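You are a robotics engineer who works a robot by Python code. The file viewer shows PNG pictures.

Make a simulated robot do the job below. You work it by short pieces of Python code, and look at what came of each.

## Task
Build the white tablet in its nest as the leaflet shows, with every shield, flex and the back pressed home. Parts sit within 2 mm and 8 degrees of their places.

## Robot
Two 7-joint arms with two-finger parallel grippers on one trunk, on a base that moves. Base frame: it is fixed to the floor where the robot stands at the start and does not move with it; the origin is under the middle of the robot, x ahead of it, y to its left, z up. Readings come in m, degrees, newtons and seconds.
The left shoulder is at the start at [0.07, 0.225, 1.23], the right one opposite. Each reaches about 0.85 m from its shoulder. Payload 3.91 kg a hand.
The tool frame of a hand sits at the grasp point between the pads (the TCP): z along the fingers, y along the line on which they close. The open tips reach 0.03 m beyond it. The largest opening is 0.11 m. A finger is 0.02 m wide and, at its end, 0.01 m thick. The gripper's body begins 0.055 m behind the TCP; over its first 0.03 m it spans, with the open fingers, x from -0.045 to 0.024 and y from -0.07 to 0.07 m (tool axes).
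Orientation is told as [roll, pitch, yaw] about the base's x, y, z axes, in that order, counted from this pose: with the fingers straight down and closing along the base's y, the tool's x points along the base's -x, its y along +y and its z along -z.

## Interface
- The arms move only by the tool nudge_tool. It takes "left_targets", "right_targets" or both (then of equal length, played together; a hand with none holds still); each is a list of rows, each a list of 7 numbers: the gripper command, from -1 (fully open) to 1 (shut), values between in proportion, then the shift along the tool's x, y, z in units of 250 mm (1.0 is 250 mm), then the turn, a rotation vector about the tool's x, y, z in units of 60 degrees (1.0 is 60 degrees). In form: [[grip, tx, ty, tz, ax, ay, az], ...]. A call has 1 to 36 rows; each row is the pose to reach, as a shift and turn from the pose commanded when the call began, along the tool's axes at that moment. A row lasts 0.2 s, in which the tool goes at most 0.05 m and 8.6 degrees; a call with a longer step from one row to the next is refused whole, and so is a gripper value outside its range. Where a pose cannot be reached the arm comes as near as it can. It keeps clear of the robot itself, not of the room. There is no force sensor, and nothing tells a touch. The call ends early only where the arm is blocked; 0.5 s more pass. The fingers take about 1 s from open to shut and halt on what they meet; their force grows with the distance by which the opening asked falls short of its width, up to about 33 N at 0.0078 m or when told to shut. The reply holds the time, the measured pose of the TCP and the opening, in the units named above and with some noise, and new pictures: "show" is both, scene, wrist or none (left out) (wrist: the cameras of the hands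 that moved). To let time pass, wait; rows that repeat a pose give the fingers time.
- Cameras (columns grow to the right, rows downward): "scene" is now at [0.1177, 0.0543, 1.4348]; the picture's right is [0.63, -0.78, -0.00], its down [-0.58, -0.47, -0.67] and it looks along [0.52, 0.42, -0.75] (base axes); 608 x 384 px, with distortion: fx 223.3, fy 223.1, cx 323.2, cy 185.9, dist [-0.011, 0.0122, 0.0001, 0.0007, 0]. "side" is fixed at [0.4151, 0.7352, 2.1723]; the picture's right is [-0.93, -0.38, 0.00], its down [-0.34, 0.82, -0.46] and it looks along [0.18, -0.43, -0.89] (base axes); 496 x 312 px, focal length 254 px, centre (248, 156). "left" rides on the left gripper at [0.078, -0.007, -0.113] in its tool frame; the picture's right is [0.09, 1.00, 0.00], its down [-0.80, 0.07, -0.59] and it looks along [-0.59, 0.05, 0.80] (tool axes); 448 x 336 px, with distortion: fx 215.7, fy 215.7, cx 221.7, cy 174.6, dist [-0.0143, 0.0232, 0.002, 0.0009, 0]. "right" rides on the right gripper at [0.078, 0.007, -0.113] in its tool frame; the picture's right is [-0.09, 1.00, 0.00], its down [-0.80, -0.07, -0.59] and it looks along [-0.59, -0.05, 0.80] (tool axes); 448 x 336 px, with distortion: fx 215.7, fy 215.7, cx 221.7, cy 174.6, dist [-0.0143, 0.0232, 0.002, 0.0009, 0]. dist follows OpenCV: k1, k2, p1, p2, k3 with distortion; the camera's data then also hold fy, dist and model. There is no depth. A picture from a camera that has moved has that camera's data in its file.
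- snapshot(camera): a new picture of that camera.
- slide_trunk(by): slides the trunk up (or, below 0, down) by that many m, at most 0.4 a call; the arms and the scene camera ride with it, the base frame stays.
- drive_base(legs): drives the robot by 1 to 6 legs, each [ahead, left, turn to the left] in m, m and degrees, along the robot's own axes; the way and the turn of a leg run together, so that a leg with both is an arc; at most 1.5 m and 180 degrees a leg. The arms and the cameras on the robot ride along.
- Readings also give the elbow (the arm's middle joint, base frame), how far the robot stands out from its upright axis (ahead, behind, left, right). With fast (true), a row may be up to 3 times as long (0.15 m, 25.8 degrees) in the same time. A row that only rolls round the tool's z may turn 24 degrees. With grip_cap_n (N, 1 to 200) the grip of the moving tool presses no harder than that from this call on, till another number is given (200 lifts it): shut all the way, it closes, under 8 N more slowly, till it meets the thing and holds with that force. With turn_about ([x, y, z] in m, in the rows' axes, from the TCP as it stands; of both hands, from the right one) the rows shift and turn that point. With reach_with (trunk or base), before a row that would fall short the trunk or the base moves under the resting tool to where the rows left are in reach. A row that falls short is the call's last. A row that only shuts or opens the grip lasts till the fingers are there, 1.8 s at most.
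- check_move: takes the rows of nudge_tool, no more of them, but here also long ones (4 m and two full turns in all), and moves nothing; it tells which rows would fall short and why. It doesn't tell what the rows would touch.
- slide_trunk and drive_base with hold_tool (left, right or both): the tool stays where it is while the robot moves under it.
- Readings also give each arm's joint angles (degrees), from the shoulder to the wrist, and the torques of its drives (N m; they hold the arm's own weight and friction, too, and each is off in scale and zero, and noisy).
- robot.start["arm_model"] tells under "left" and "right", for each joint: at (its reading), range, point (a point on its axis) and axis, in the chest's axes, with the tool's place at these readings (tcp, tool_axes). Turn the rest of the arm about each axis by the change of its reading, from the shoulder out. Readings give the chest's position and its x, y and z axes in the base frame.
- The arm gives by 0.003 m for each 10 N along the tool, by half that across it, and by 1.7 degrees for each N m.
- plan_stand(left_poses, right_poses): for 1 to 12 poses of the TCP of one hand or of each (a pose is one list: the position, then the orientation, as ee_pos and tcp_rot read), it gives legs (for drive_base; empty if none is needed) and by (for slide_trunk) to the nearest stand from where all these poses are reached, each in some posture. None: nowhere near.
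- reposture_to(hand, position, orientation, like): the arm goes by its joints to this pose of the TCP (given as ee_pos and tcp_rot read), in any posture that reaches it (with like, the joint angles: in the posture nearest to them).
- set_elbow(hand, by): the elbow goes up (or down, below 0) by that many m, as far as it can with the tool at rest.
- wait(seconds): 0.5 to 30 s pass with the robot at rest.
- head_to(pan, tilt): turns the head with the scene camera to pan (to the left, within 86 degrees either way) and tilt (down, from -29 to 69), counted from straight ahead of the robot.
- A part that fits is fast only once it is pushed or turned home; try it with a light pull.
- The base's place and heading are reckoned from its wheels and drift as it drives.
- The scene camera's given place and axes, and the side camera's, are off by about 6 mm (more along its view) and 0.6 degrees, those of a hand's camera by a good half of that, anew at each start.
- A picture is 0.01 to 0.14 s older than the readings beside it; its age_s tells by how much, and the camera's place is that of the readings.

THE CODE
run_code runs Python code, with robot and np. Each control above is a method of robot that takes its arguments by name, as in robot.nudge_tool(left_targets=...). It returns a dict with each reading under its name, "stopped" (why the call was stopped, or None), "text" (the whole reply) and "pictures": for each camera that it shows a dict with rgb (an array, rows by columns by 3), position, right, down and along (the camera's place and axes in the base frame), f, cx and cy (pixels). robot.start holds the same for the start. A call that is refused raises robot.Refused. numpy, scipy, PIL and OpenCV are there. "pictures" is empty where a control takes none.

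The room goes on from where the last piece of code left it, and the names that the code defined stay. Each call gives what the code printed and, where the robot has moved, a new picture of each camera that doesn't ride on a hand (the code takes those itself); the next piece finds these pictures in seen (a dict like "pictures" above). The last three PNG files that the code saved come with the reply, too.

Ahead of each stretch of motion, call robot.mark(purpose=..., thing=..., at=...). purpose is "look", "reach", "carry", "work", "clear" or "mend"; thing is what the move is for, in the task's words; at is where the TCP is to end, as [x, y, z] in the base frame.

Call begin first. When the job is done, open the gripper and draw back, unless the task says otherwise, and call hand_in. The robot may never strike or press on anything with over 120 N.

Request:
begin()

```text
The code runs in /workdir/runs/start0.
clock: 0.0
left_ee_pos: [0.3426, 0.3813, 1.182]
left_tcp_rot: [-0.1, 0.0, 0.0]
left_finger_gap: 0.1099
left_joint angles: [11.5, 132.6, 6.7, 119.6, -83.2, 45.7, 120.6]
left_joint torques: [5.93, 8.1, 6.5, -5.35, 0.04, -0.09, -0.14]
left_elbow: [0.0497, 0.4425, 1.4321]
right_ee_pos: [0.3051, 0.0434, 1.2106]
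right_tcp_rot: [-0.1, 0.0, 0.0]
right_finger_gap: 0.1099
right_joint angles: [163.7, 8.6, -111.8, 112.7, -42.9, 62.4, -152.2]
right_joint torques: [6.74, 6.39, 2.15, -7.12, -0.04, 0.03, 0.03]
right_elbow: [0.1629, -0.2541, 1.5137]
trunk travel left (down, up): [-0.725, 0.215]
robot x, y, heading: [0.0013, -0.0008, -0.0]
stands out: [0.393, 0.265, 0.527, 0.319]
chest position: [0.0027, 0.0017, 1.2294]
chest axes: [[1.0, 0.0, -0.0024], [0.0, 1.0, -0.0017], [0.0024, 0.0017, 1.0]]
head pan, tilt: [38.8, 48.1]
at 0 s; pictures: scene, side
```

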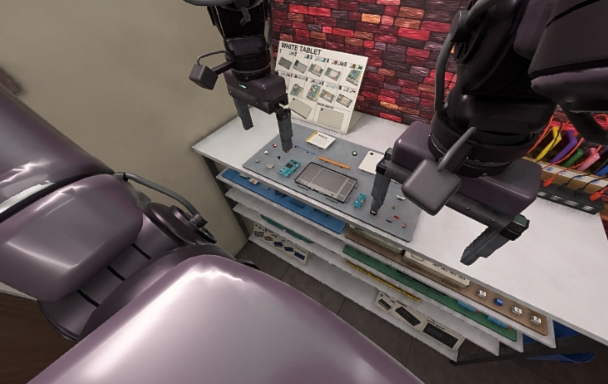

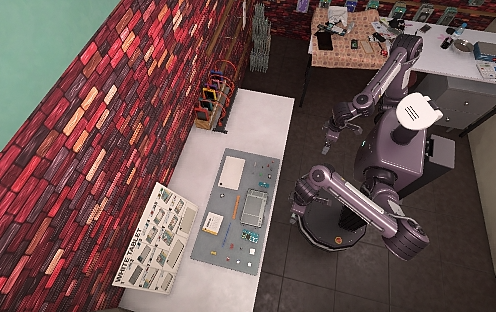

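```python
from PIL import Image
import cv2
print(robot.start.keys())
print(robot.start['pictures'].keys())
def up(im, box=None, s=3):
    a=Image.fromarray(im)
    if box: a=a.crop(box)
    return a.resize((a.width*s,a.height*s),Image.LANCZOS)
P={}
for c in ['scene','left','right','side']:
    r=robot.snapshot(camera=c)
    P[c]=r['pictures'][c]
    print(c,{k:v for k,v in P[c].items() if k!='rgb'})
up(P['left']['rgb']).save('l.png');up(P['right']['rgb']).save('r.png');up(P['scene']['rgb'],(220,30,440,250),5).save('s.png')
print(robot.start['arm_model'])
```

```text
dict_keys(['stopped', 'text', 'clock', 'left_ee_pos', 'left_tcp_rot', 'left_finger_gap', 'left_joint angles', 'left_joint torques', 'left_elbow', 'right_ee_pos', 'right_tcp_rot', 'right_finger_gap', 'right_joint angles', 'right_joint torques', 'right_elbow', 'trunk travel left (down, up)', 'robot x, y, heading', 'stands out', 'chest position', 'chest axes', 'head pan, tilt', 'pictures', 'arm_model'])
dict_keys(['scene', 'right', 'left', 'side'])
scene {'position': array([0.1177, 0.0543, 1.4348]), 'right': array([ 6.271e-01, -7.789e-01, -1.000e-04]), 'down': array([-0.581 , -0.4677, -0.6661]), 'along': array([ 0.5188,  0.4178, -0.7459]), 'f': 223.3, 'cx': 323.2, 'cy': 185.9, 'fy': 223.1, 'dist': array([-0.011 ,  0.0122,  0.0001,  0.0007,  0.    ]), 'model': 'radial', 'age_s': 0.03}
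left {'position': array([0.2645, 0.3745, 1.2947]), 'right': array([-0.09  ,  0.996 , -0.0028]), 'down': array([0.8009, 0.074 , 0.5941]), 'along': array([ 0.592 ,  0.0512, -0.8044]), 'f': 215.7, 'cx': 221.7, 'cy': 174.6, 'fy': 215.7, 'dist': array([-0.0143,  0.0232,  0.002 ,  0.0009,  0.    ]), 'model': 'radial', 'age_s': 0.035}
right {'position': array([0.2262, 0.0504, 1.3233]), 'right': array([ 0.087 ,  0.9962, -0.0023]), 'down': array([ 0.8012, -0.0686,  0.5945]), 'along': array([ 0.5921, -0.0536, -0.8041]), 'f': 215.7, 'cx': 221.7, 'cy': 174.6, 'fy': 215.7, 'dist': array([-0.0143,  0.0232,  0.002 ,  0.0009,  0.    ]), 'model': 'radial', 'age_s': 0.034}
side {'position': array([0.4151, 0.7352, 2.1723]), 'right': array([-0.9255, -0.3788,  0.    ]), 'down': array([-0.3356,  0.8201, -0.4635]), 'along': array([ 0.1756, -0.429 , -0.8861]), 'f': 254.1, 'cx': 248.0, 'cy': 156.0, 'age_s': 0.02}
{'left': {'at': [11.52, 132.56, 6.75, 119.57, -83.21, 45.7, 120.63], 'range': [[-66.0, 170.0], [-23.0, 147.0], [-147.0, 147.0], [2.0, 144.0], [-84.0, 84.0], [-115.0, 115.0], [-172.0, 172.0]], 'point': [[0.0671, 0.1529, 0.0006], [0.0671, 0.2229, 0.0007], [0.0548, 0.2891, 0.0605], [0.0452, 0.4419, 0.2055], [0.3082, 0.3307, 0.1973], [0.3357, 0.377, 0.1451], [0.336, 0.377, 0.0901]], 'axis': [[0.0, -1.0, -0.0017], [0.9794, -0.0003, 0.2021], [0.1367, -0.7354, -0.6637], [0.2629, 0.6729, -0.6915], [-0.3524, -0.6002, -0.718], [-0.8608, 0.5089, -0.0029], [-0.0042, -0.0014, 1.0]], 'slides': [False, False, False, False, False, False, False], 'tcp': [0.3365, 0.3772, -0.0449], 'tool_axes': [[-1.0, -0.0006, -0.0042], [-0.0006, 1.0, 0.0014], [0.0042, 0.0014, -1.0]]}, 'right': {'at': [163.73, 8.61, -111.77, 112.7, -42.88, 62.42, -152.2], 'range': [[-66.0, 170.0], [-23.0, 147.0], [-147.0, 147.0], [2.0, 144.0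], [-84.0, 84.0], [-115.0, 115.0], [-172.0, 172.0]], 'point': [[0.0671, -0.1571, 0.0001], [0.0671, -0.2271, 0.0], [0.0918, -0.2407, 0.0854], [0.1574, -0.2541, 0.2855], [0.2391, 0.0082, 0.2072], [0.2981, 0.0393, 0.1728], [0.2983, 0.0394, 0.1178]], 'axis': [[0.0, -1.0, -0.0017], [0.9606, 0.0005, -0.2779], [0.2748, -0.1513, 0.9495], [-0.8767, 0.3661, 0.3121], [0.4059, 0.2147, 0.8884], [-0.4667, 0.8844, -0.0005], [0.0041, 0.0016, -1.0]], 'slides': [False, False, False, False, False, False, False], 'tcp': [0.2989, 0.0396, -0.0172], 'tool_axes': [[-1.0, -0.0002, -0.0041], [-0.0002, 1.0, 0.0016], [0.0041, 0.0016, -1.0]]}}
at 0 s; pictures: l.png, r.png, s.png
```

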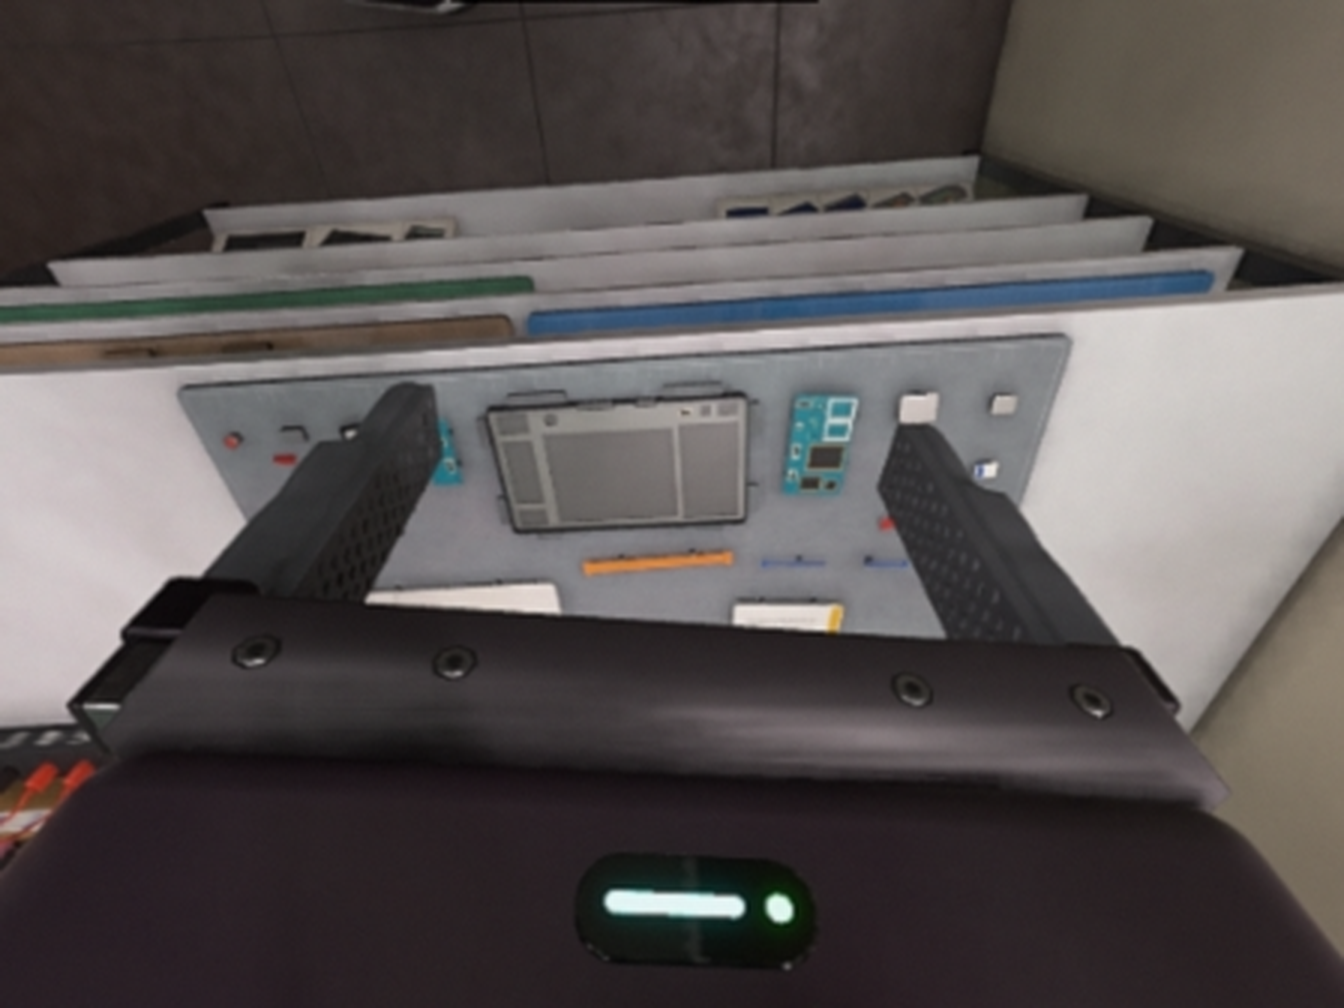

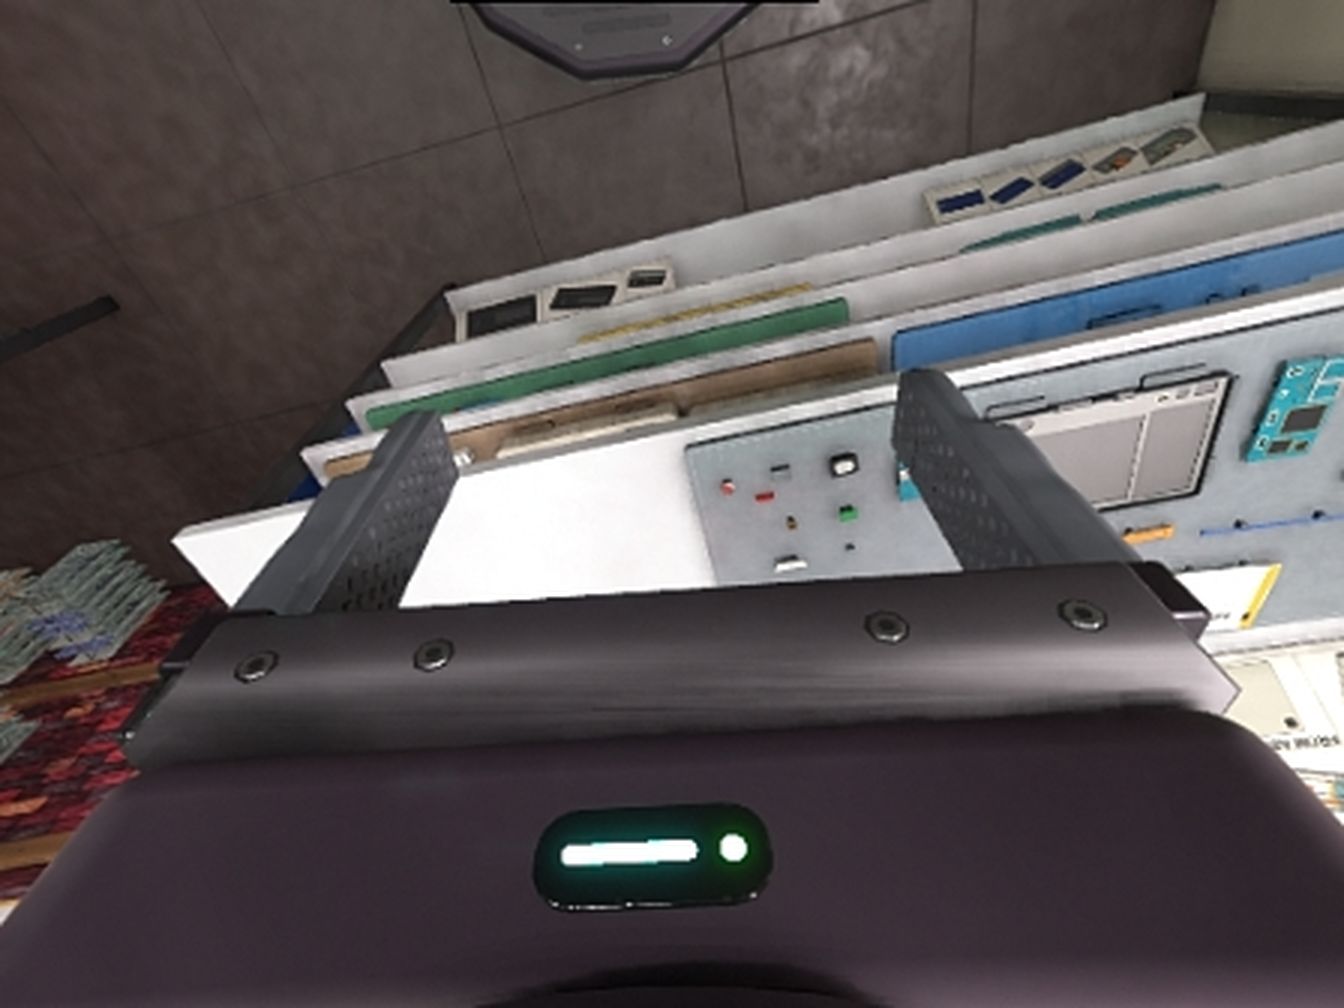

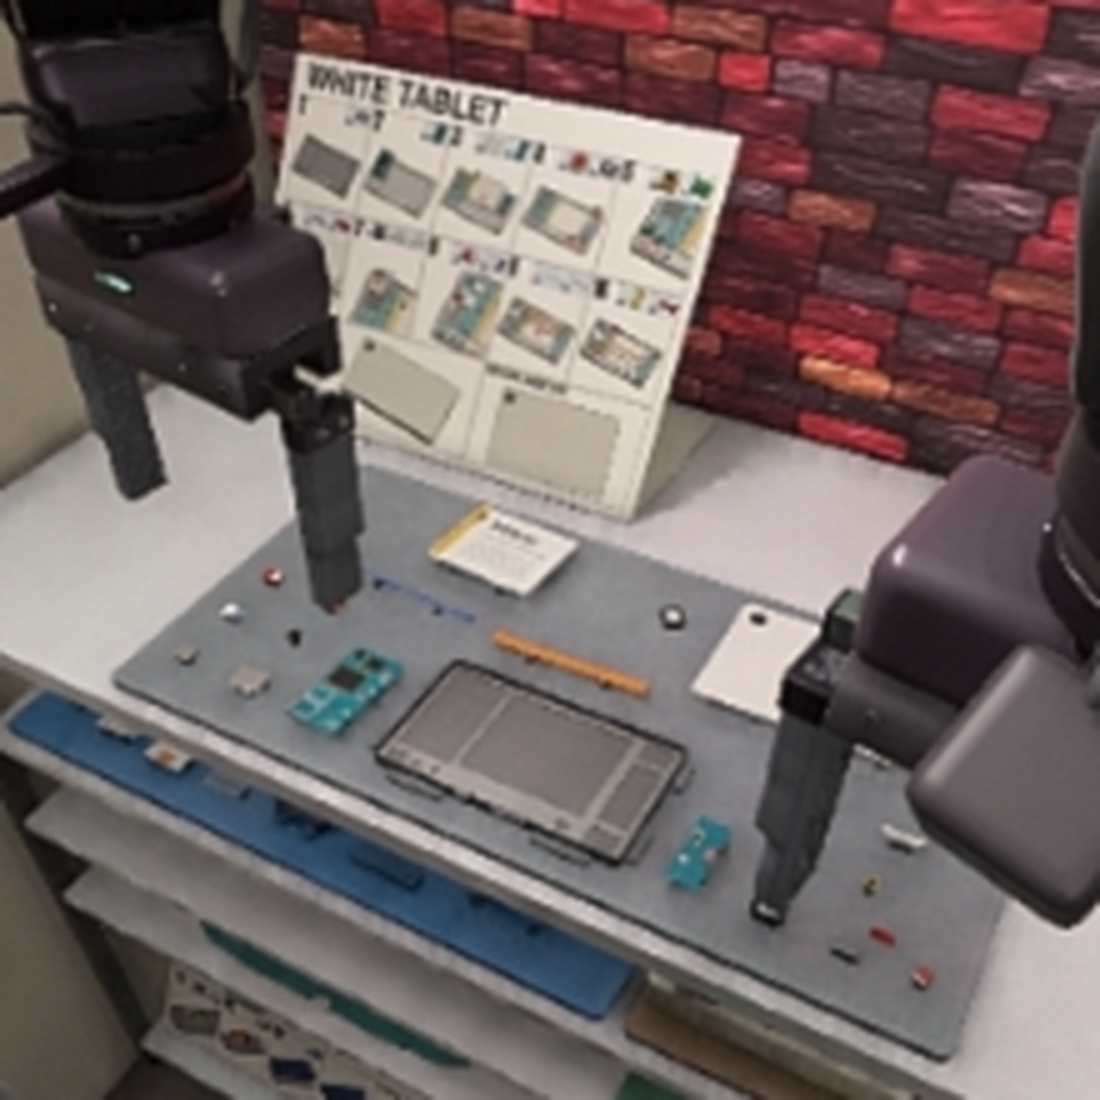

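```python
import time
from scipy.spatial.transform import Rotation as Rot
def K(c): return np.array([[c['f'],0,c['cx']],[0,c.get('fy',c['f']),c['cy']],[0,0,1.]])
def D(c): return np.array(c.get('dist',np.zeros(5)),float)
def Rc(c):
    M=np.array([c['right'],c['down'],c['along']],float).T
    u,s,vt=np.linalg.svd(M); return u@vt
def ray(c,uv):
    n=cv2.undistortPoints(np.array(uv,float).reshape(-1,1,2),K(c),D(c)).reshape(-1,2)
    d=np.c_[n,np.ones(len(n))]@Rc(c).T
    return d/np.linalg.norm(d,axis=1,keepdims=True)
def onz(c,uv,z):
    d=ray(c,uv); t=(z-c['position'][2])/d[:,2]
    return c['position']+d*t[:,None]
def proj(c,X):
    X=np.array(X,float).reshape(-1,3)
    Y=(X-c['position'])@Rc(c)
    return cv2.projectPoints(Y,np.zeros(3),np.zeros(3),K(c),D(c))[0].reshape(-1,2)
def tri(obs):
    A=np.zeros((3,3));b=np.zeros(3)
    for c,uv in obs:
        d=ray(c,uv)[0];M=np.eye(3)-np.outer(d,d);A+=M;b+=M@c['position']
    X=np.linalg.solve(A,b)
    return X,[np.round(proj(c,X)[0]-uv,1) for c,uv in obs]
def snap(cam,n=6):
    ims=[];ps=[]
    for i in range(n):
        r=robot.snapshot(camera=cam);p=r['pictures'][cam];ims.append(p['rgb'].astype(np.float32));ps.append(p)
    p=dict(ps[-1]);p['rgbf']=np.mean(ims,0);p['rgb']=np.clip(p['rgbf']+.5,0,255).astype(np.uint8)
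    for k in ['position','right','down','along']: p[k]=np.mean([q[k] for q in ps],0)
    return p
t=time.time()
P={c:snap(c,8) for c in ['scene','left','right','side']}
print(time.time()-t)
f=lambda x,y:(x/3-1/3,y/3-1/3)
s=lambda x,y:(220+x/5-.4,30+y/5-.4)
print(tri([(P['left'],f(1070,338)),(P['scene'],s(113,682))]))
print(tri([(P['left'],f(180,388)),(P['scene'],s(948,1058)),(P['right'],f(685,447))]))
print(tri([(P['left'],f(232,440)),(P['scene'],s(920,975)),(P['right'],f(727,486))]))
print(tri([(P['left'],f(1003,403)),(P['scene'],s(185,655))]))
up(P['side']['rgb'],(110,130,300,300),6).save('side.png')
up(P['scene']['rgb'],(265,35,375,140),10).save('s.png')
r=robot.snapshot(camera='left');print(r['text'])
```

```text
12.749408960342407
(array([0.39016945, 0.64463138, 0.88930311]), [array([ 0., -0.]), array([ 0., -0.])])
(array([0.48753134, 0.0491797 , 0.87498466]), [array([-0.8,  0.8]), array([0.7, 3.6]), array([3.1, 2.1])])
(array([0.51882346, 0.08195002, 0.88728058]), [array([-0.5,  0.6]), array([1.4, 3.4]), array([3.6, 1.8])])
(array([0.43177048, 0.61073959, 0.90482116]), [array([-0.1,  0.1]), array([-0.1,  0. ])])
taken
at 0 s; pictures: side.png, s.png
```

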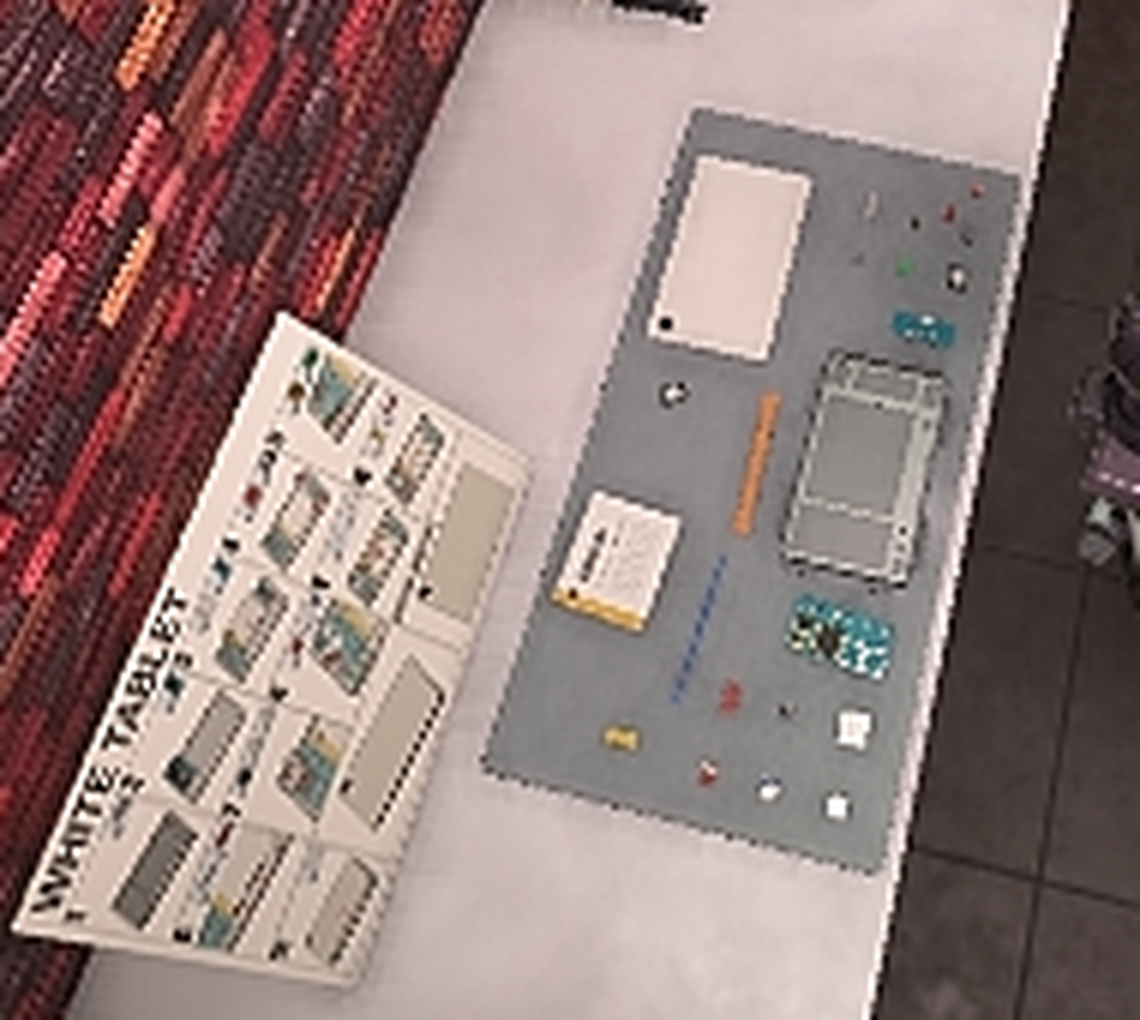

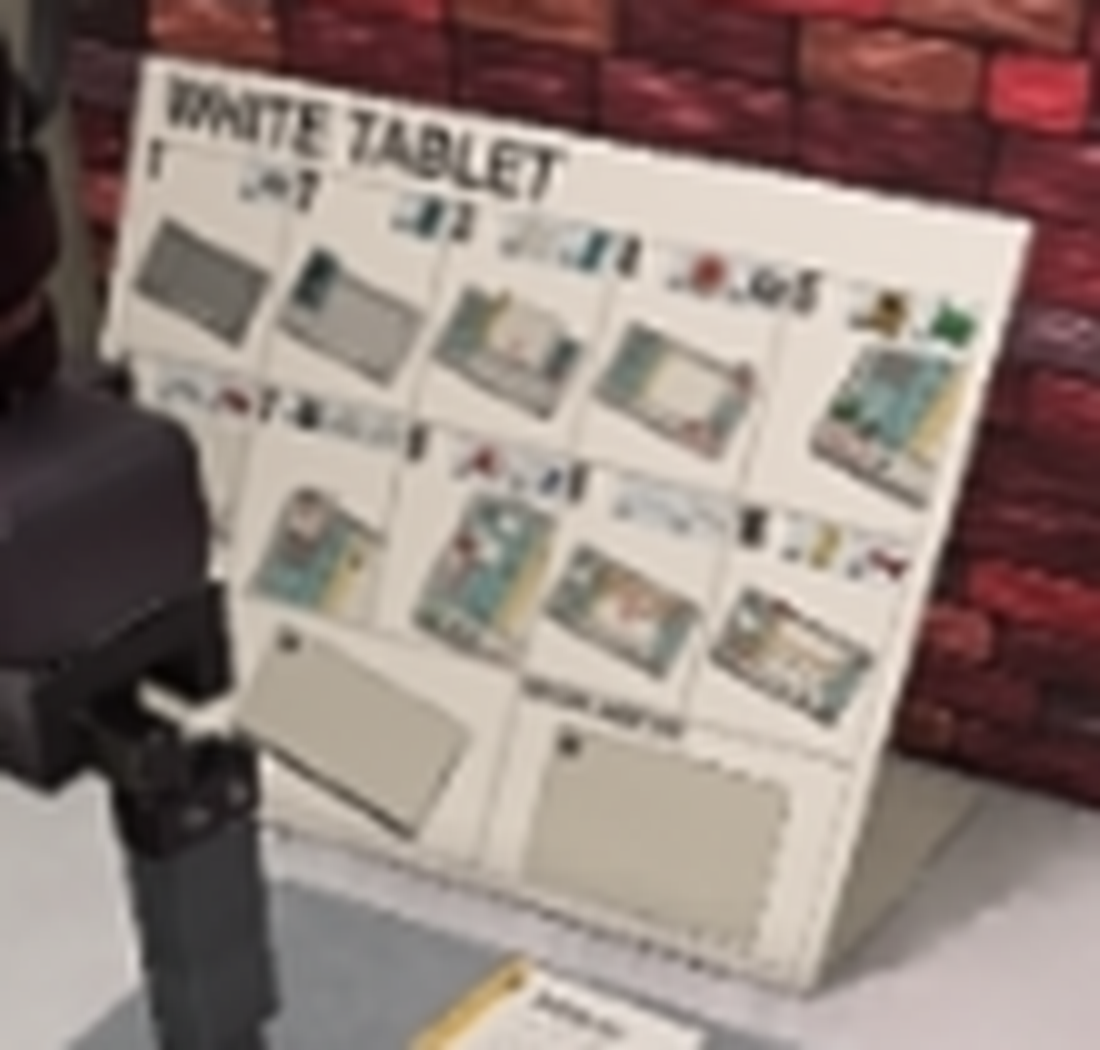

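```python
sd=lambda x,y:(110+x/6-5/12,130+y/6-5/12)
sc=lambda x,y:(265+x/10-.45,35+y/10-.45)
LT=tri([(P['side'],sd(13,932)),(P['scene'],sc(146,58))]);RT=tri([(P['side'],sd(283,313)),(P['scene'],sc(1032,220))]);RB=tri([(P['side'],sd(537,462)),(P['scene'],sc(812,994))])
print(LT,RT,RB,sep='\n')
print(onz(P['side'],[sd(355,990)],RB[0][2]))
for z in [0.88]:
    print('mat',onz(P['side'],[sd(695,108),sd(1025,176),sd(880,876),sd(480,770)],z))
    print('mat L',onz(P['left'],[f(180,388),f(1070,338)],z))
    print('nest',onz(P['left'],[f(486,407),f(748,394),f(746,522),f(513,534)],z+.01))
    print('nest',onz(P['scene'],[s(625,866),s(374,748),s(458,659),s(690,747)],z+.01))
print(tri([(P['left'],f(1070,338)),(P['scene'],s(113,682)),(P['side'],sd(880,876))]))
print(tri([(P['left'],f(180,388)),(P['scene'],s(948,1058)),(P['side'],sd(1025,176))]))
print(tri([(P['left'],f(1003,403)),(P['scene'],s(185,655)),(P['side'],sd(836,805))]))
print(tri([(P['left'],f(232,440)),(P['right'],f(727,486)),(P['side'],sd(977,192))]))
```

```text
(array([0.87841878, 0.91305111, 1.13174135]), [array([0.3, 0.6]), array([ 0.5, -0.2])])
(array([0.94207197, 0.50215045, 1.1338821 ]), [array([0. , 0.1]), array([ 0.2, -0.1])])
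(array([0.79614624, 0.47897823, 0.87546253]), [array([-0.1, -0.2]), array([-0.2,  0.1])])
[[0.73528563 0.89053843 0.87546253]]
mat [[0.81426572 0.10818758 0.88      ]
 [0.49289317 0.05690208 0.88      ]
 [0.40057244 0.67044257 0.88      ]
 [0.72098117 0.71956043 0.88      ]]
mat L [[0.48283814 0.05530059 0.88      ]
 [0.39308916 0.65081428 0.88      ]]
nest [[0.47334268 0.26787886 0.89      ]
 [0.44752595 0.44554434 0.89      ]
 [0.55392979 0.46165221 0.89      ]
 [0.58232183 0.28102764 0.89      ]]
nest [[0.48362487 0.26481886 0.89      ]
 [0.45945527 0.45386524 0.89      ]
 [0.5622374  0.46817794 0.89      ]
 [0.59345864 0.28885959 0.89      ]]
(array([0.40051275, 0.66793138, 0.86285728]), [array([2.2, 1.2]), array([0.3, 1. ]), array([ 0.1, -0.4])])
(array([0.49028518, 0.05445036, 0.87791024]), [array([1.5, 2.8]), array([-0.4,  1.2]), array([ 0.5, -0. ])])
(array([0.4483574 , 0.63552864, 0.874367  ]), [array([2.2, 1.8]), array([0.9, 1. ]), array([0.6, 0.1])])
(array([0.52947446, 0.07516131, 0.86450424]), [array([ 3.4, -0.4]), array([0.2, 0.5]), array([ 0.6, -1. ])])
at 0 s; pictures: none, as the robot has not moved
```

```python
r=robot.snapshot(camera='left');print(r.keys())
ps=[robot.snapshot(camera='left')['pictures']['left'] for i in range(8)]
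print(np.array([p['position'] for p in ps]));print(np.array([p['along'] for p in ps]))
print('noise',np.std([p['rgb'].astype(float) for p in ps],0).mean())
print('wall',onz(P['left'],[f(1012,0),f(980,155)],0.0),onz(P['left'],[f(1340,283),f(1195,730)],0.87))
print('table edge',onz(P['left'],[f(0,373),f(1340,283)],0.87))
print('table side',onz(P['side'],[(118,306),(250,311),(293,98),(233,89)],0.87))
R0=np.diag([-1.,1,-1])
def rpy2R(r): return Rot.from_euler('xyz',r,degrees=True).as_matrix()@R0
def R2rpy(R): return Rot.from_matrix(R@R0).as_euler('xyz',degrees=True)
TH=8.7
def uv2xy(u,v,th=TH):
    c,s_=np.cos(np.radians(th)),np.sin(np.radians(th));return np.array([c*u-s_*v,s_*u+c*v])
poses=[[*uv2xy(0.93,0.67),1.11,0,-60,TH],[*uv2xy(0.93,0.45),1.11,0,-60,TH],[*uv2xy(0.88,0.67),1.03,0,-60,TH]]
print(robot.plan_stand(left_poses=poses))
poses2=[[*uv2xy(u,v),0.905,0,0,TH+y] for u,v in [(0.58,0.285),(0.53,0.02),(0.53,0.56),(0.76,0.1)] for y in (0,90)]
print(robot.plan_stand(left_poses=poses2))
print(robot.plan_stand(left_poses=poses+poses2))
```

```text
dict_keys(['stopped', 'text', 'taken', 'pictures'])
[[0.2645 0.3745 1.2947]
 [0.2645 0.3745 1.2947]
 [0.2645 0.3745 1.2947]
 [0.2645 0.3745 1.2947]
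 [0.2645 0.3745 1.2947]
 [0.2645 0.3745 1.2947]
 [0.2645 0.3745 1.2947]
 [0.2645 0.3745 1.2947]]
[[ 0.592   0.0512 -0.8044]
 [ 0.592   0.0512 -0.8044]
 [ 0.592   0.0512 -0.8044]
 [ 0.592   0.0512 -0.8044]
 [ 0.592   0.0512 -0.8044]
 [ 0.592   0.0512 -0.8044]
 [ 0.592   0.0512 -0.8044]
 [ 0.592   0.0512 -0.8044]]
noise 4.347341441740398
wall [[0.15996388 0.8981645  0.        ]
 [0.36462285 0.93043871 0.        ]] [[0.34859651 0.80601825 0.87      ]
 [0.79208358 0.97965463 0.87      ]]
table edge [[ 0.48835047 -0.06909311  0.87      ]
 [ 0.34859651  0.80601825  0.87      ]]
table side [[ 0.92149952  1.01472029  0.87      ]
 [ 0.3745122   0.81128293  0.87      ]
 [ 0.56245307 -0.40511765  0.87      ]
 [ 0.95845884 -0.32667099  0.87      ]]
{'stopped': None, 'text': 'legs: [[0.15, 0.3, 0.0]]\nby: 0.0', 'legs': [[0.15, 0.3, 0.0]], 'by': 0.0, 'pictures': {}}
{'stopped': None, 'text': 'legs: [[0.225, -0.075, 0.0]]\nby: 0.0', 'legs': [[0.225, -0.075, 0.0]], 'by': 0.0, 'pictures': {}}
{'stopped': None, 'text': 'legs: [[0.15, 0.225, 0.0], [0.0, 0.0, -30.0]]\nby: 0.1', 'legs': [[0.15, 0.225, 0.0], [0.0, 0.0, -30.0]], 'by': 0.1, 'pictures': {}}
at 0 s; pictures: scene, side
```

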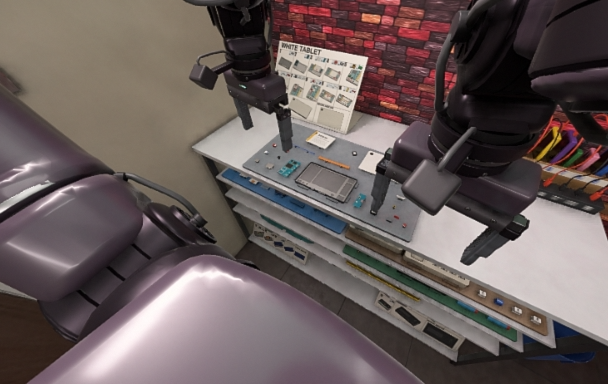

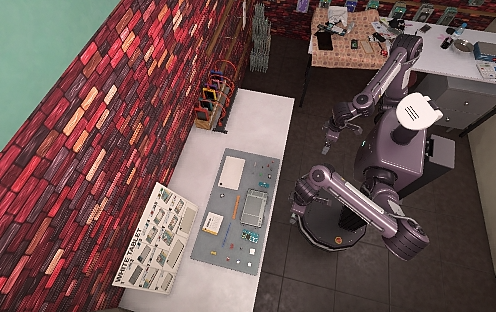

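```python
print('base front',onz(P['right'],[f(580,78),f(680,72)],0.15),onz(P['right'],[f(580,78),f(680,72)],0.3))
tgt=uv2xy(0.16,0.20)
h=np.radians(TH/2); leg=np.array([[np.cos(h),np.sin(h)],[-np.sin(h),np.cos(h)]])@tgt
print(tgt,leg)
robot.mark(purpose='reach',thing='white tablet in its nest',at=[0.41,0.65,1.18])
r=robot.drive_base(legs=[[float(leg[0]),float(leg[1]),TH]])
print(r['text'])
LAST=r
```

```text
base front [[ 0.24934707 -0.08415066  0.15      ]
 [ 0.25515489  0.06549683  0.15      ]] [[ 0.24638785 -0.0669491   0.3       ]
 [ 0.25145317  0.06356678  0.3       ]]
[0.12790686 0.22190051] [0.14436931 0.21155969]
clock: 2.5
left_ee_pos: [0.4098, 0.6475, 1.1817]
left_tcp_rot: [-0.2, 0.0, 8.3]
left_finger_gap: 0.1099
left_joint angles: [11.6, 132.6, 6.8, 119.6, -83.3, 45.8, 120.6]
left_joint torques: [6.34, 8.5, 6.69, -5.24, -0.09, -0.03, -0.09]
left_elbow: [0.109, 0.6659, 1.4342]
right_ee_pos: [0.421, 0.3076, 1.2111]
right_tcp_rot: [-0.2, 0.2, 8.4]
right_finger_gap: 0.1099
right_joint angles: [163.8, 8.7, -111.8, 112.7, -42.9, 62.5, -152.3]
right_joint torques: [7.05, 6.74, 2.25, -6.9, -0.15, -0.05, 0.1]
right_elbow: [0.3237, -0.0061, 1.5151]
trunk travel left (down, up): [-0.725, 0.215]
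robot x, y, heading: [0.1272, 0.2212, 8.4]
stands out: [0.393, 0.265, 0.528, 0.319]
chest position: [0.1283, 0.2232, 1.231]
chest axes: [[0.9894, 0.1449, -0.0028], [-0.1449, 0.9894, -0.0024], [0.0024, 0.0028, 1.0]]
head pan, tilt: [38.8, 48.1]
at 2 s; pictures: scene, side
```

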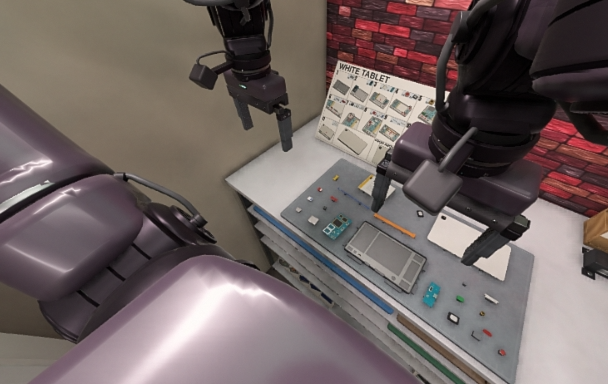

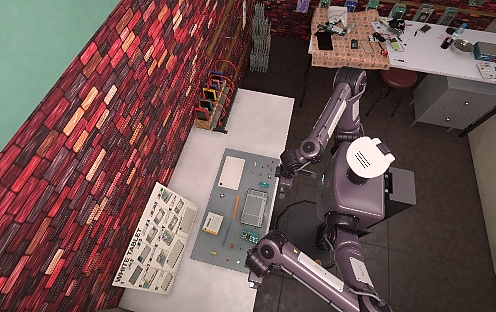

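```python
import pickle
LOG={}
def shot(name,cam,n=8):
    p=snap(cam,n); p['cam']=cam
    if cam in('left','right'):
        p['ee']=np.array(LAST[cam+'_ee_pos']);p['rot']=np.array(LAST[cam+'_tcp_rot']);p['gap']=LAST[cam+'_finger_gap']
        p['cmd']=(CMD[cam][0].copy(),CMD[cam][1].copy()); p['q']=np.array(LAST[cam+'_joint angles'])
    p['last']={k:v for k,v in LAST.items() if k not in('pictures','text')}
    LOG[name]=p; pickle.dump(p,open('shot_%s.pkl'%name,'wb')); return p
CMD={h:[np.array(LAST[h+'_ee_pos'],float),rpy2R([0,0,8.4])] for h in('left','right')}
GRIP={'left':-1.,'right':-1.}
for c in ['scene','left','right']: shot('B_'+c,c)
up(LOG['B_left']['rgb']).save('l.png');up(LOG['B_right']['rgb']).save('r.png');up(LOG['B_scene']['rgb'],(270,140,550,384),5).save('s.png')
```

```text
at 2 s; pictures: l.png, r.png, s.png
```

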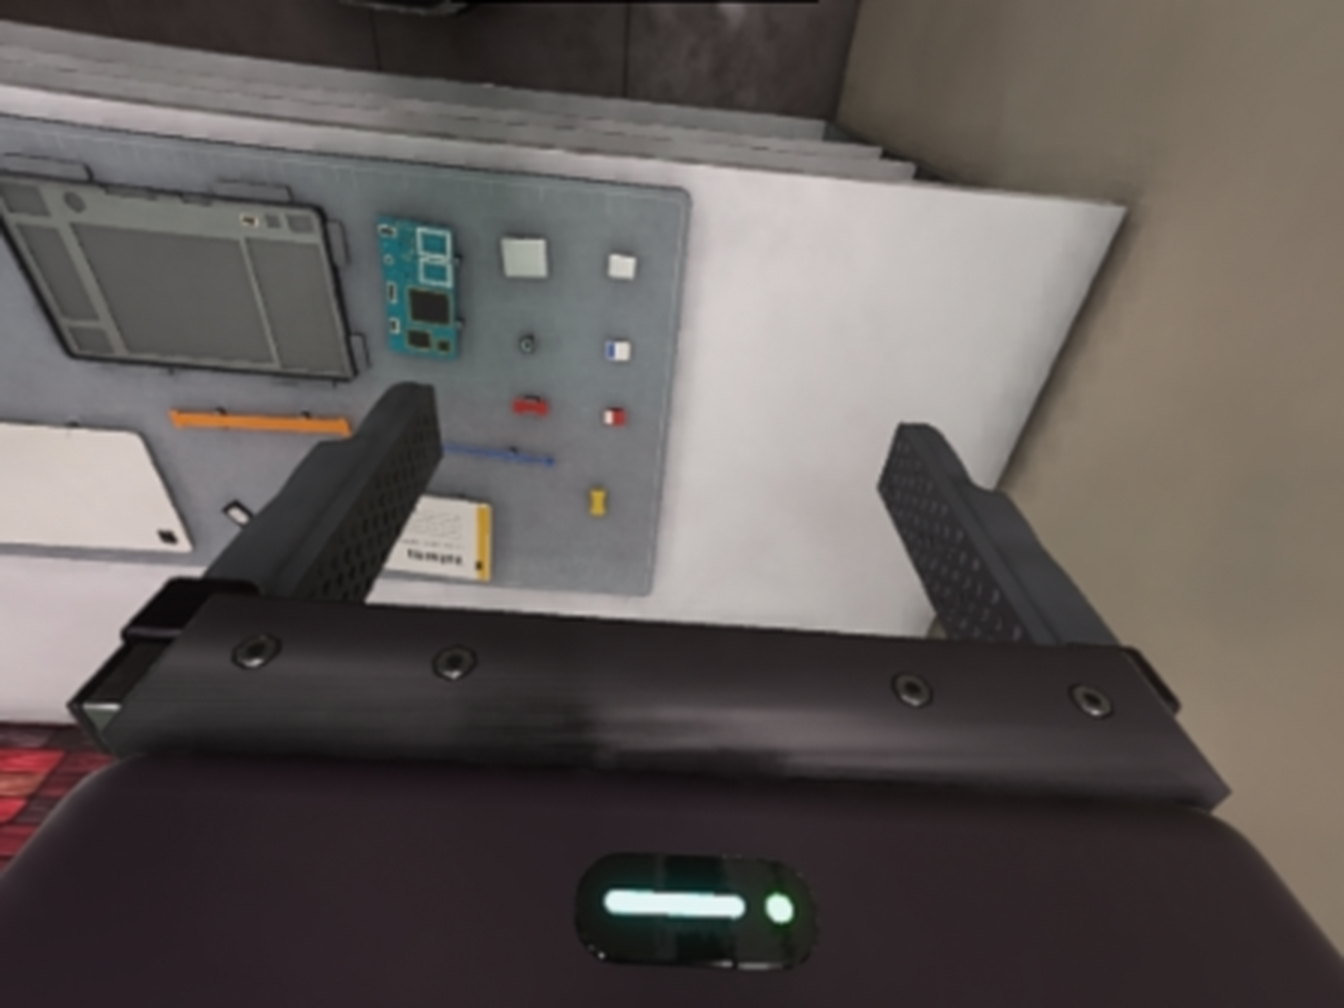

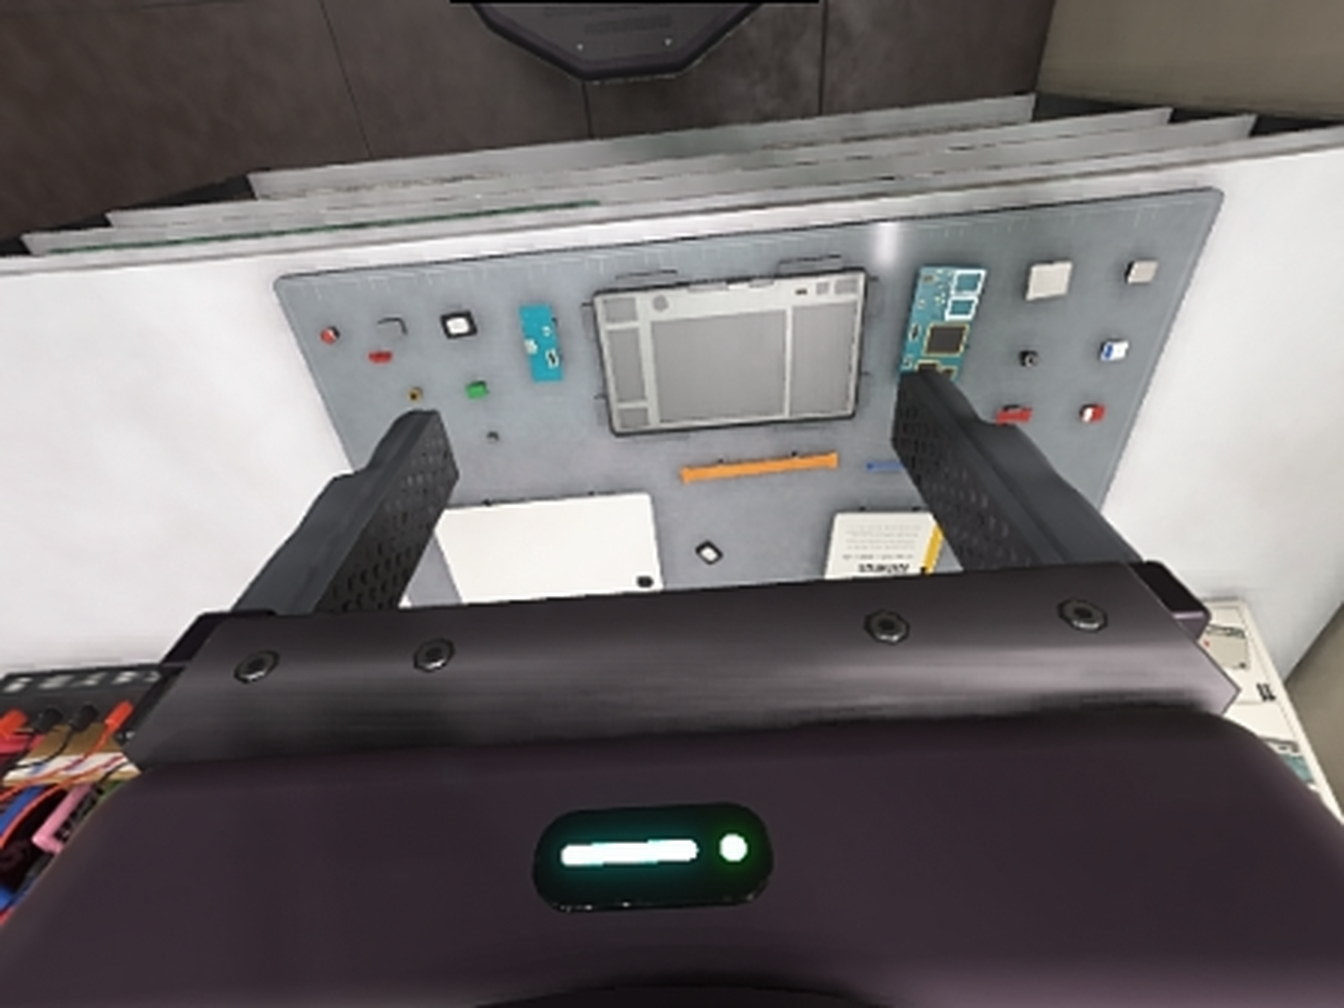

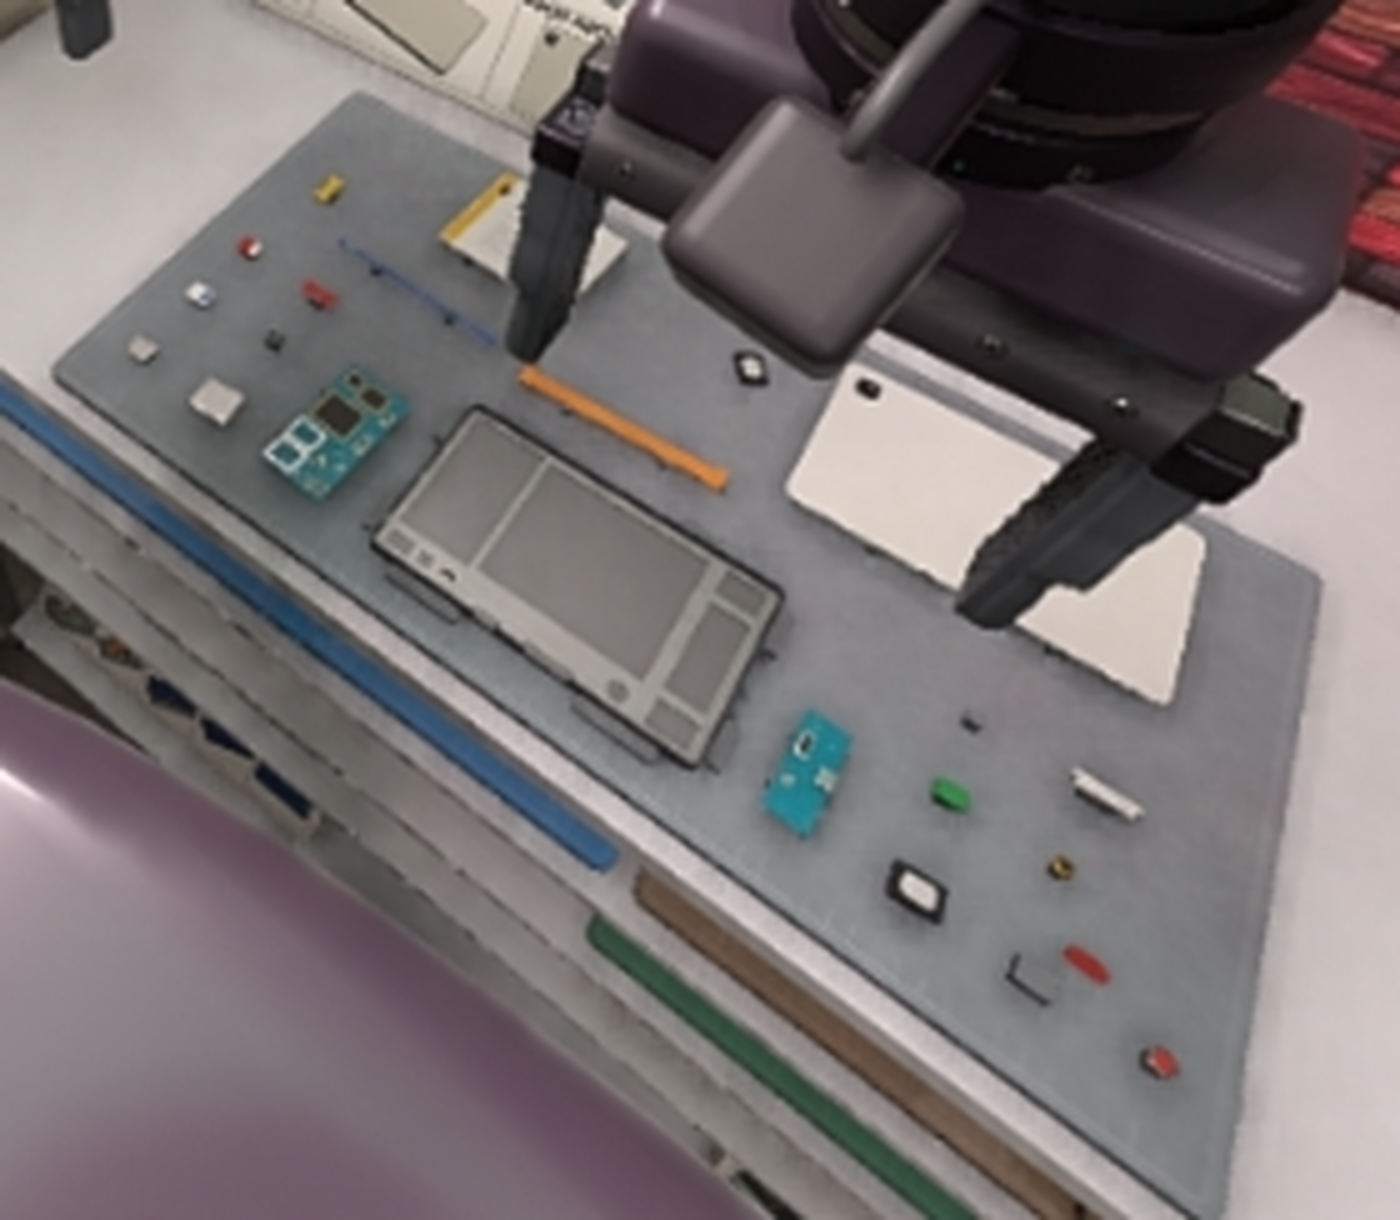

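```python
from scipy.spatial.transform import Slerp
def g2c(gap): return float(np.clip(1-2*gap/0.11,-1,1))
def path(hand,wps,vmax=0.04,wmax=7.5,ease=True):
    """wps: list of dict(p,R,g,v,n,hold). returns list of (p,R,g)"""
    p0,Ra=CMD[hand];g0=GRIP[hand];out=[]
    for w in wps:
        p1=np.array(w.get('p',p0),float);Rb=w.get('R',Ra);g1=w.get('g',g0)
        d=np.linalg.norm(p1-p0);a=np.degrees(Rot.from_matrix(Ra.T@Rb).magnitude())
        v=w.get('v',vmax)
        n=max(1,int(np.ceil(d/v-1e-9)),int(np.ceil(a/w.get('w',wmax)-1e-9)),w.get('n',1))
        rv=Rot.from_matrix(Ra.T@Rb).as_rotvec()
        for i in range(1,n+1):
            t=i/n
            out.append((p0+(p1-p0)*t,Ra@Rot.from_rotvec(rv*t).as_matrix(),g1 if w.get('gnow') else g0+(g1-g0)*t))
        for i in range(w.get('hold',0)): out.append(out[-1])
        p0,Ra,g0=p1,Rb,g1
    return out
def torows(hand,pts):
    p0,Ra=CMD[hand]
    return [[float(np.clip(g,-1,1)),*map(float,Ra.T@(p-p0)/0.25),*map(float,Rot.from_matrix(Ra.T@R).as_rotvec(degrees=True)/60)] for p,R,g in pts]
HIST=[]
def status(hand):
    p=np.array(LAST[hand+'_ee_pos']);R=rpy2R(LAST[hand+'_tcp_rot'])
    e=(p-CMD[hand][0])*1000; er=Rot.from_matrix(R@CMD[hand][1].T).as_rotvec(degrees=True)
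    print(hand,'t',LAST['clock'],'ee',p,LAST[hand+'_tcp_rot'],'gap',LAST[hand+'_finger_gap'],'err mm',e.round(1),'deg',er.round(2),'q',LAST[hand+'_joint angles'],'elbow',LAST[hand+'_elbow'],'chest z',LAST['chest position'][2],'stopped',LAST['stopped'])
def play(plans,**kw):
    global LAST
    n=max(len(v) for v in plans.values())
    for h in plans: plans[h]=plans[h]+[plans[h][-1]]*(n-len(plans[h]))
    i=0
    while i<n:
        m=min(36,n-i)
        args={h+'_targets':torows(h,plans[h][i:i+m]) for h in plans}
        r=robot.nudge_tool(**args,**kw);LAST=r
        for h in plans:
            p,R,g=plans[h][i+m-1];CMD[h]=[p.copy(),R.copy()];GRIP[h]=g
            HIST.append((h,p.copy(),R.copy(),g,{k:v for k,v in r.items() if k not in('pictures',)}))
        i+=m
        if r['stopped']: print('STOPPED',r['text']);break
    for h in plans: status(h)
    return LAST
def move(hand,wps,**kw): return play({hand:path(hand,wps)},**kw)
def check(hand,wps):
    pts=path(hand,wps)
    if len(pts)>36: pts=[pts[i] for i in np.linspace(0,len(pts)-1,36).round().astype(int)]
    print(len(pts),robot.check_move(**{hand+'_targets':torows(hand,pts)})['text'])
Lo=LT[0];Lr=(RT[0]-LT[0]);Lr[2]=0;Lr/=np.linalg.norm(Lr);Ld=RB[0]-RT[0];Ld-=Lr*(Ld@Lr);Ld/=np.linalg.norm(Ld);Ln=np.cross(Lr,Ld)
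print(Lr,Ld,Ln)
def leafpose(s_,d_,clear):
    R=np.array([Ld,-Lr,Ln]).T
    return dict(p=Lo+Lr*s_+Ld*d_-Ln*(0.03+clear),R=R)
w=leafpose(0.12,0.05,0.03);print(w['p'],R2rpy(w['R']),np.linalg.det(w['R']))
check('left',[leafpose(0.12,0.05,0.03),leafpose(0.30,0.05,0.025),leafpose(0.30,0.135,0.025),leafpose(0.12,0.135,0.025)])
```

```text
[ 0.15308544 -0.98821296  0.        ] [-0.49050288 -0.07598448 -0.86812055] [ 0.85788797  0.13289661 -0.49635342]
[0.82079061 0.78269253 1.11811653] [  0.         -60.24096423   8.80577465] 1.0000000000000004
24 every row is in reach
at 2 s; pictures: scene, side
```

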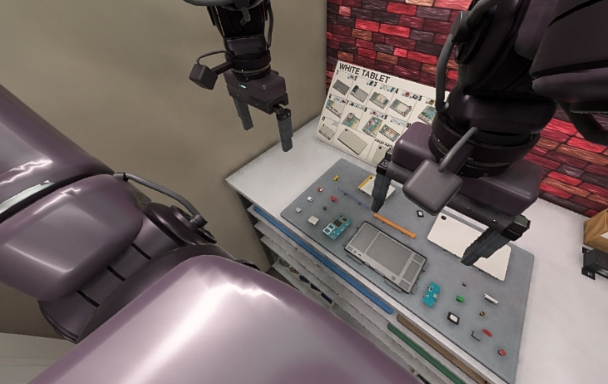

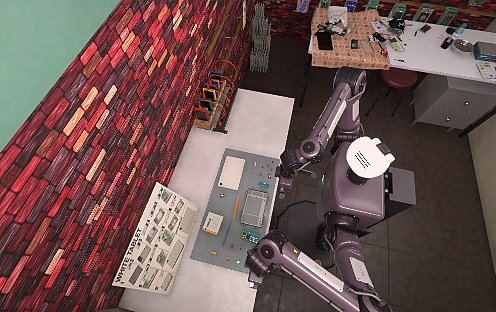

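```python
print(proj(LOG['B_scene'],[LT[0],[0.735,0.8905,0.875]]))
w=leafpose(0.12,0.05,0.03)
robot.mark(purpose='look',thing='leaflet',at=list(w['p']))
move('left',[w])
p=shot('leaf1','left',16)
up(p['rgb'][::-1,::-1].copy()).save('l.png')
```

```text
[[336.58306669  59.74470457]
 [313.48940504 136.09435593]]
left t 5.6 ee [0.8209 0.7817 1.1169] [-0.6, -59.8, 8.8] gap 0.1099 err mm [ 0.1 -1.  -1.2] deg [-0.36  0.39 -0.53] q [-56.6, 134.8, 27.6, 65.5, -7.6, 5.8, 128.5] elbow [0.3227, 0.682, 1.3369] chest z 1.2306 stopped None
at 6 s; pictures: scene, side, l.png
```

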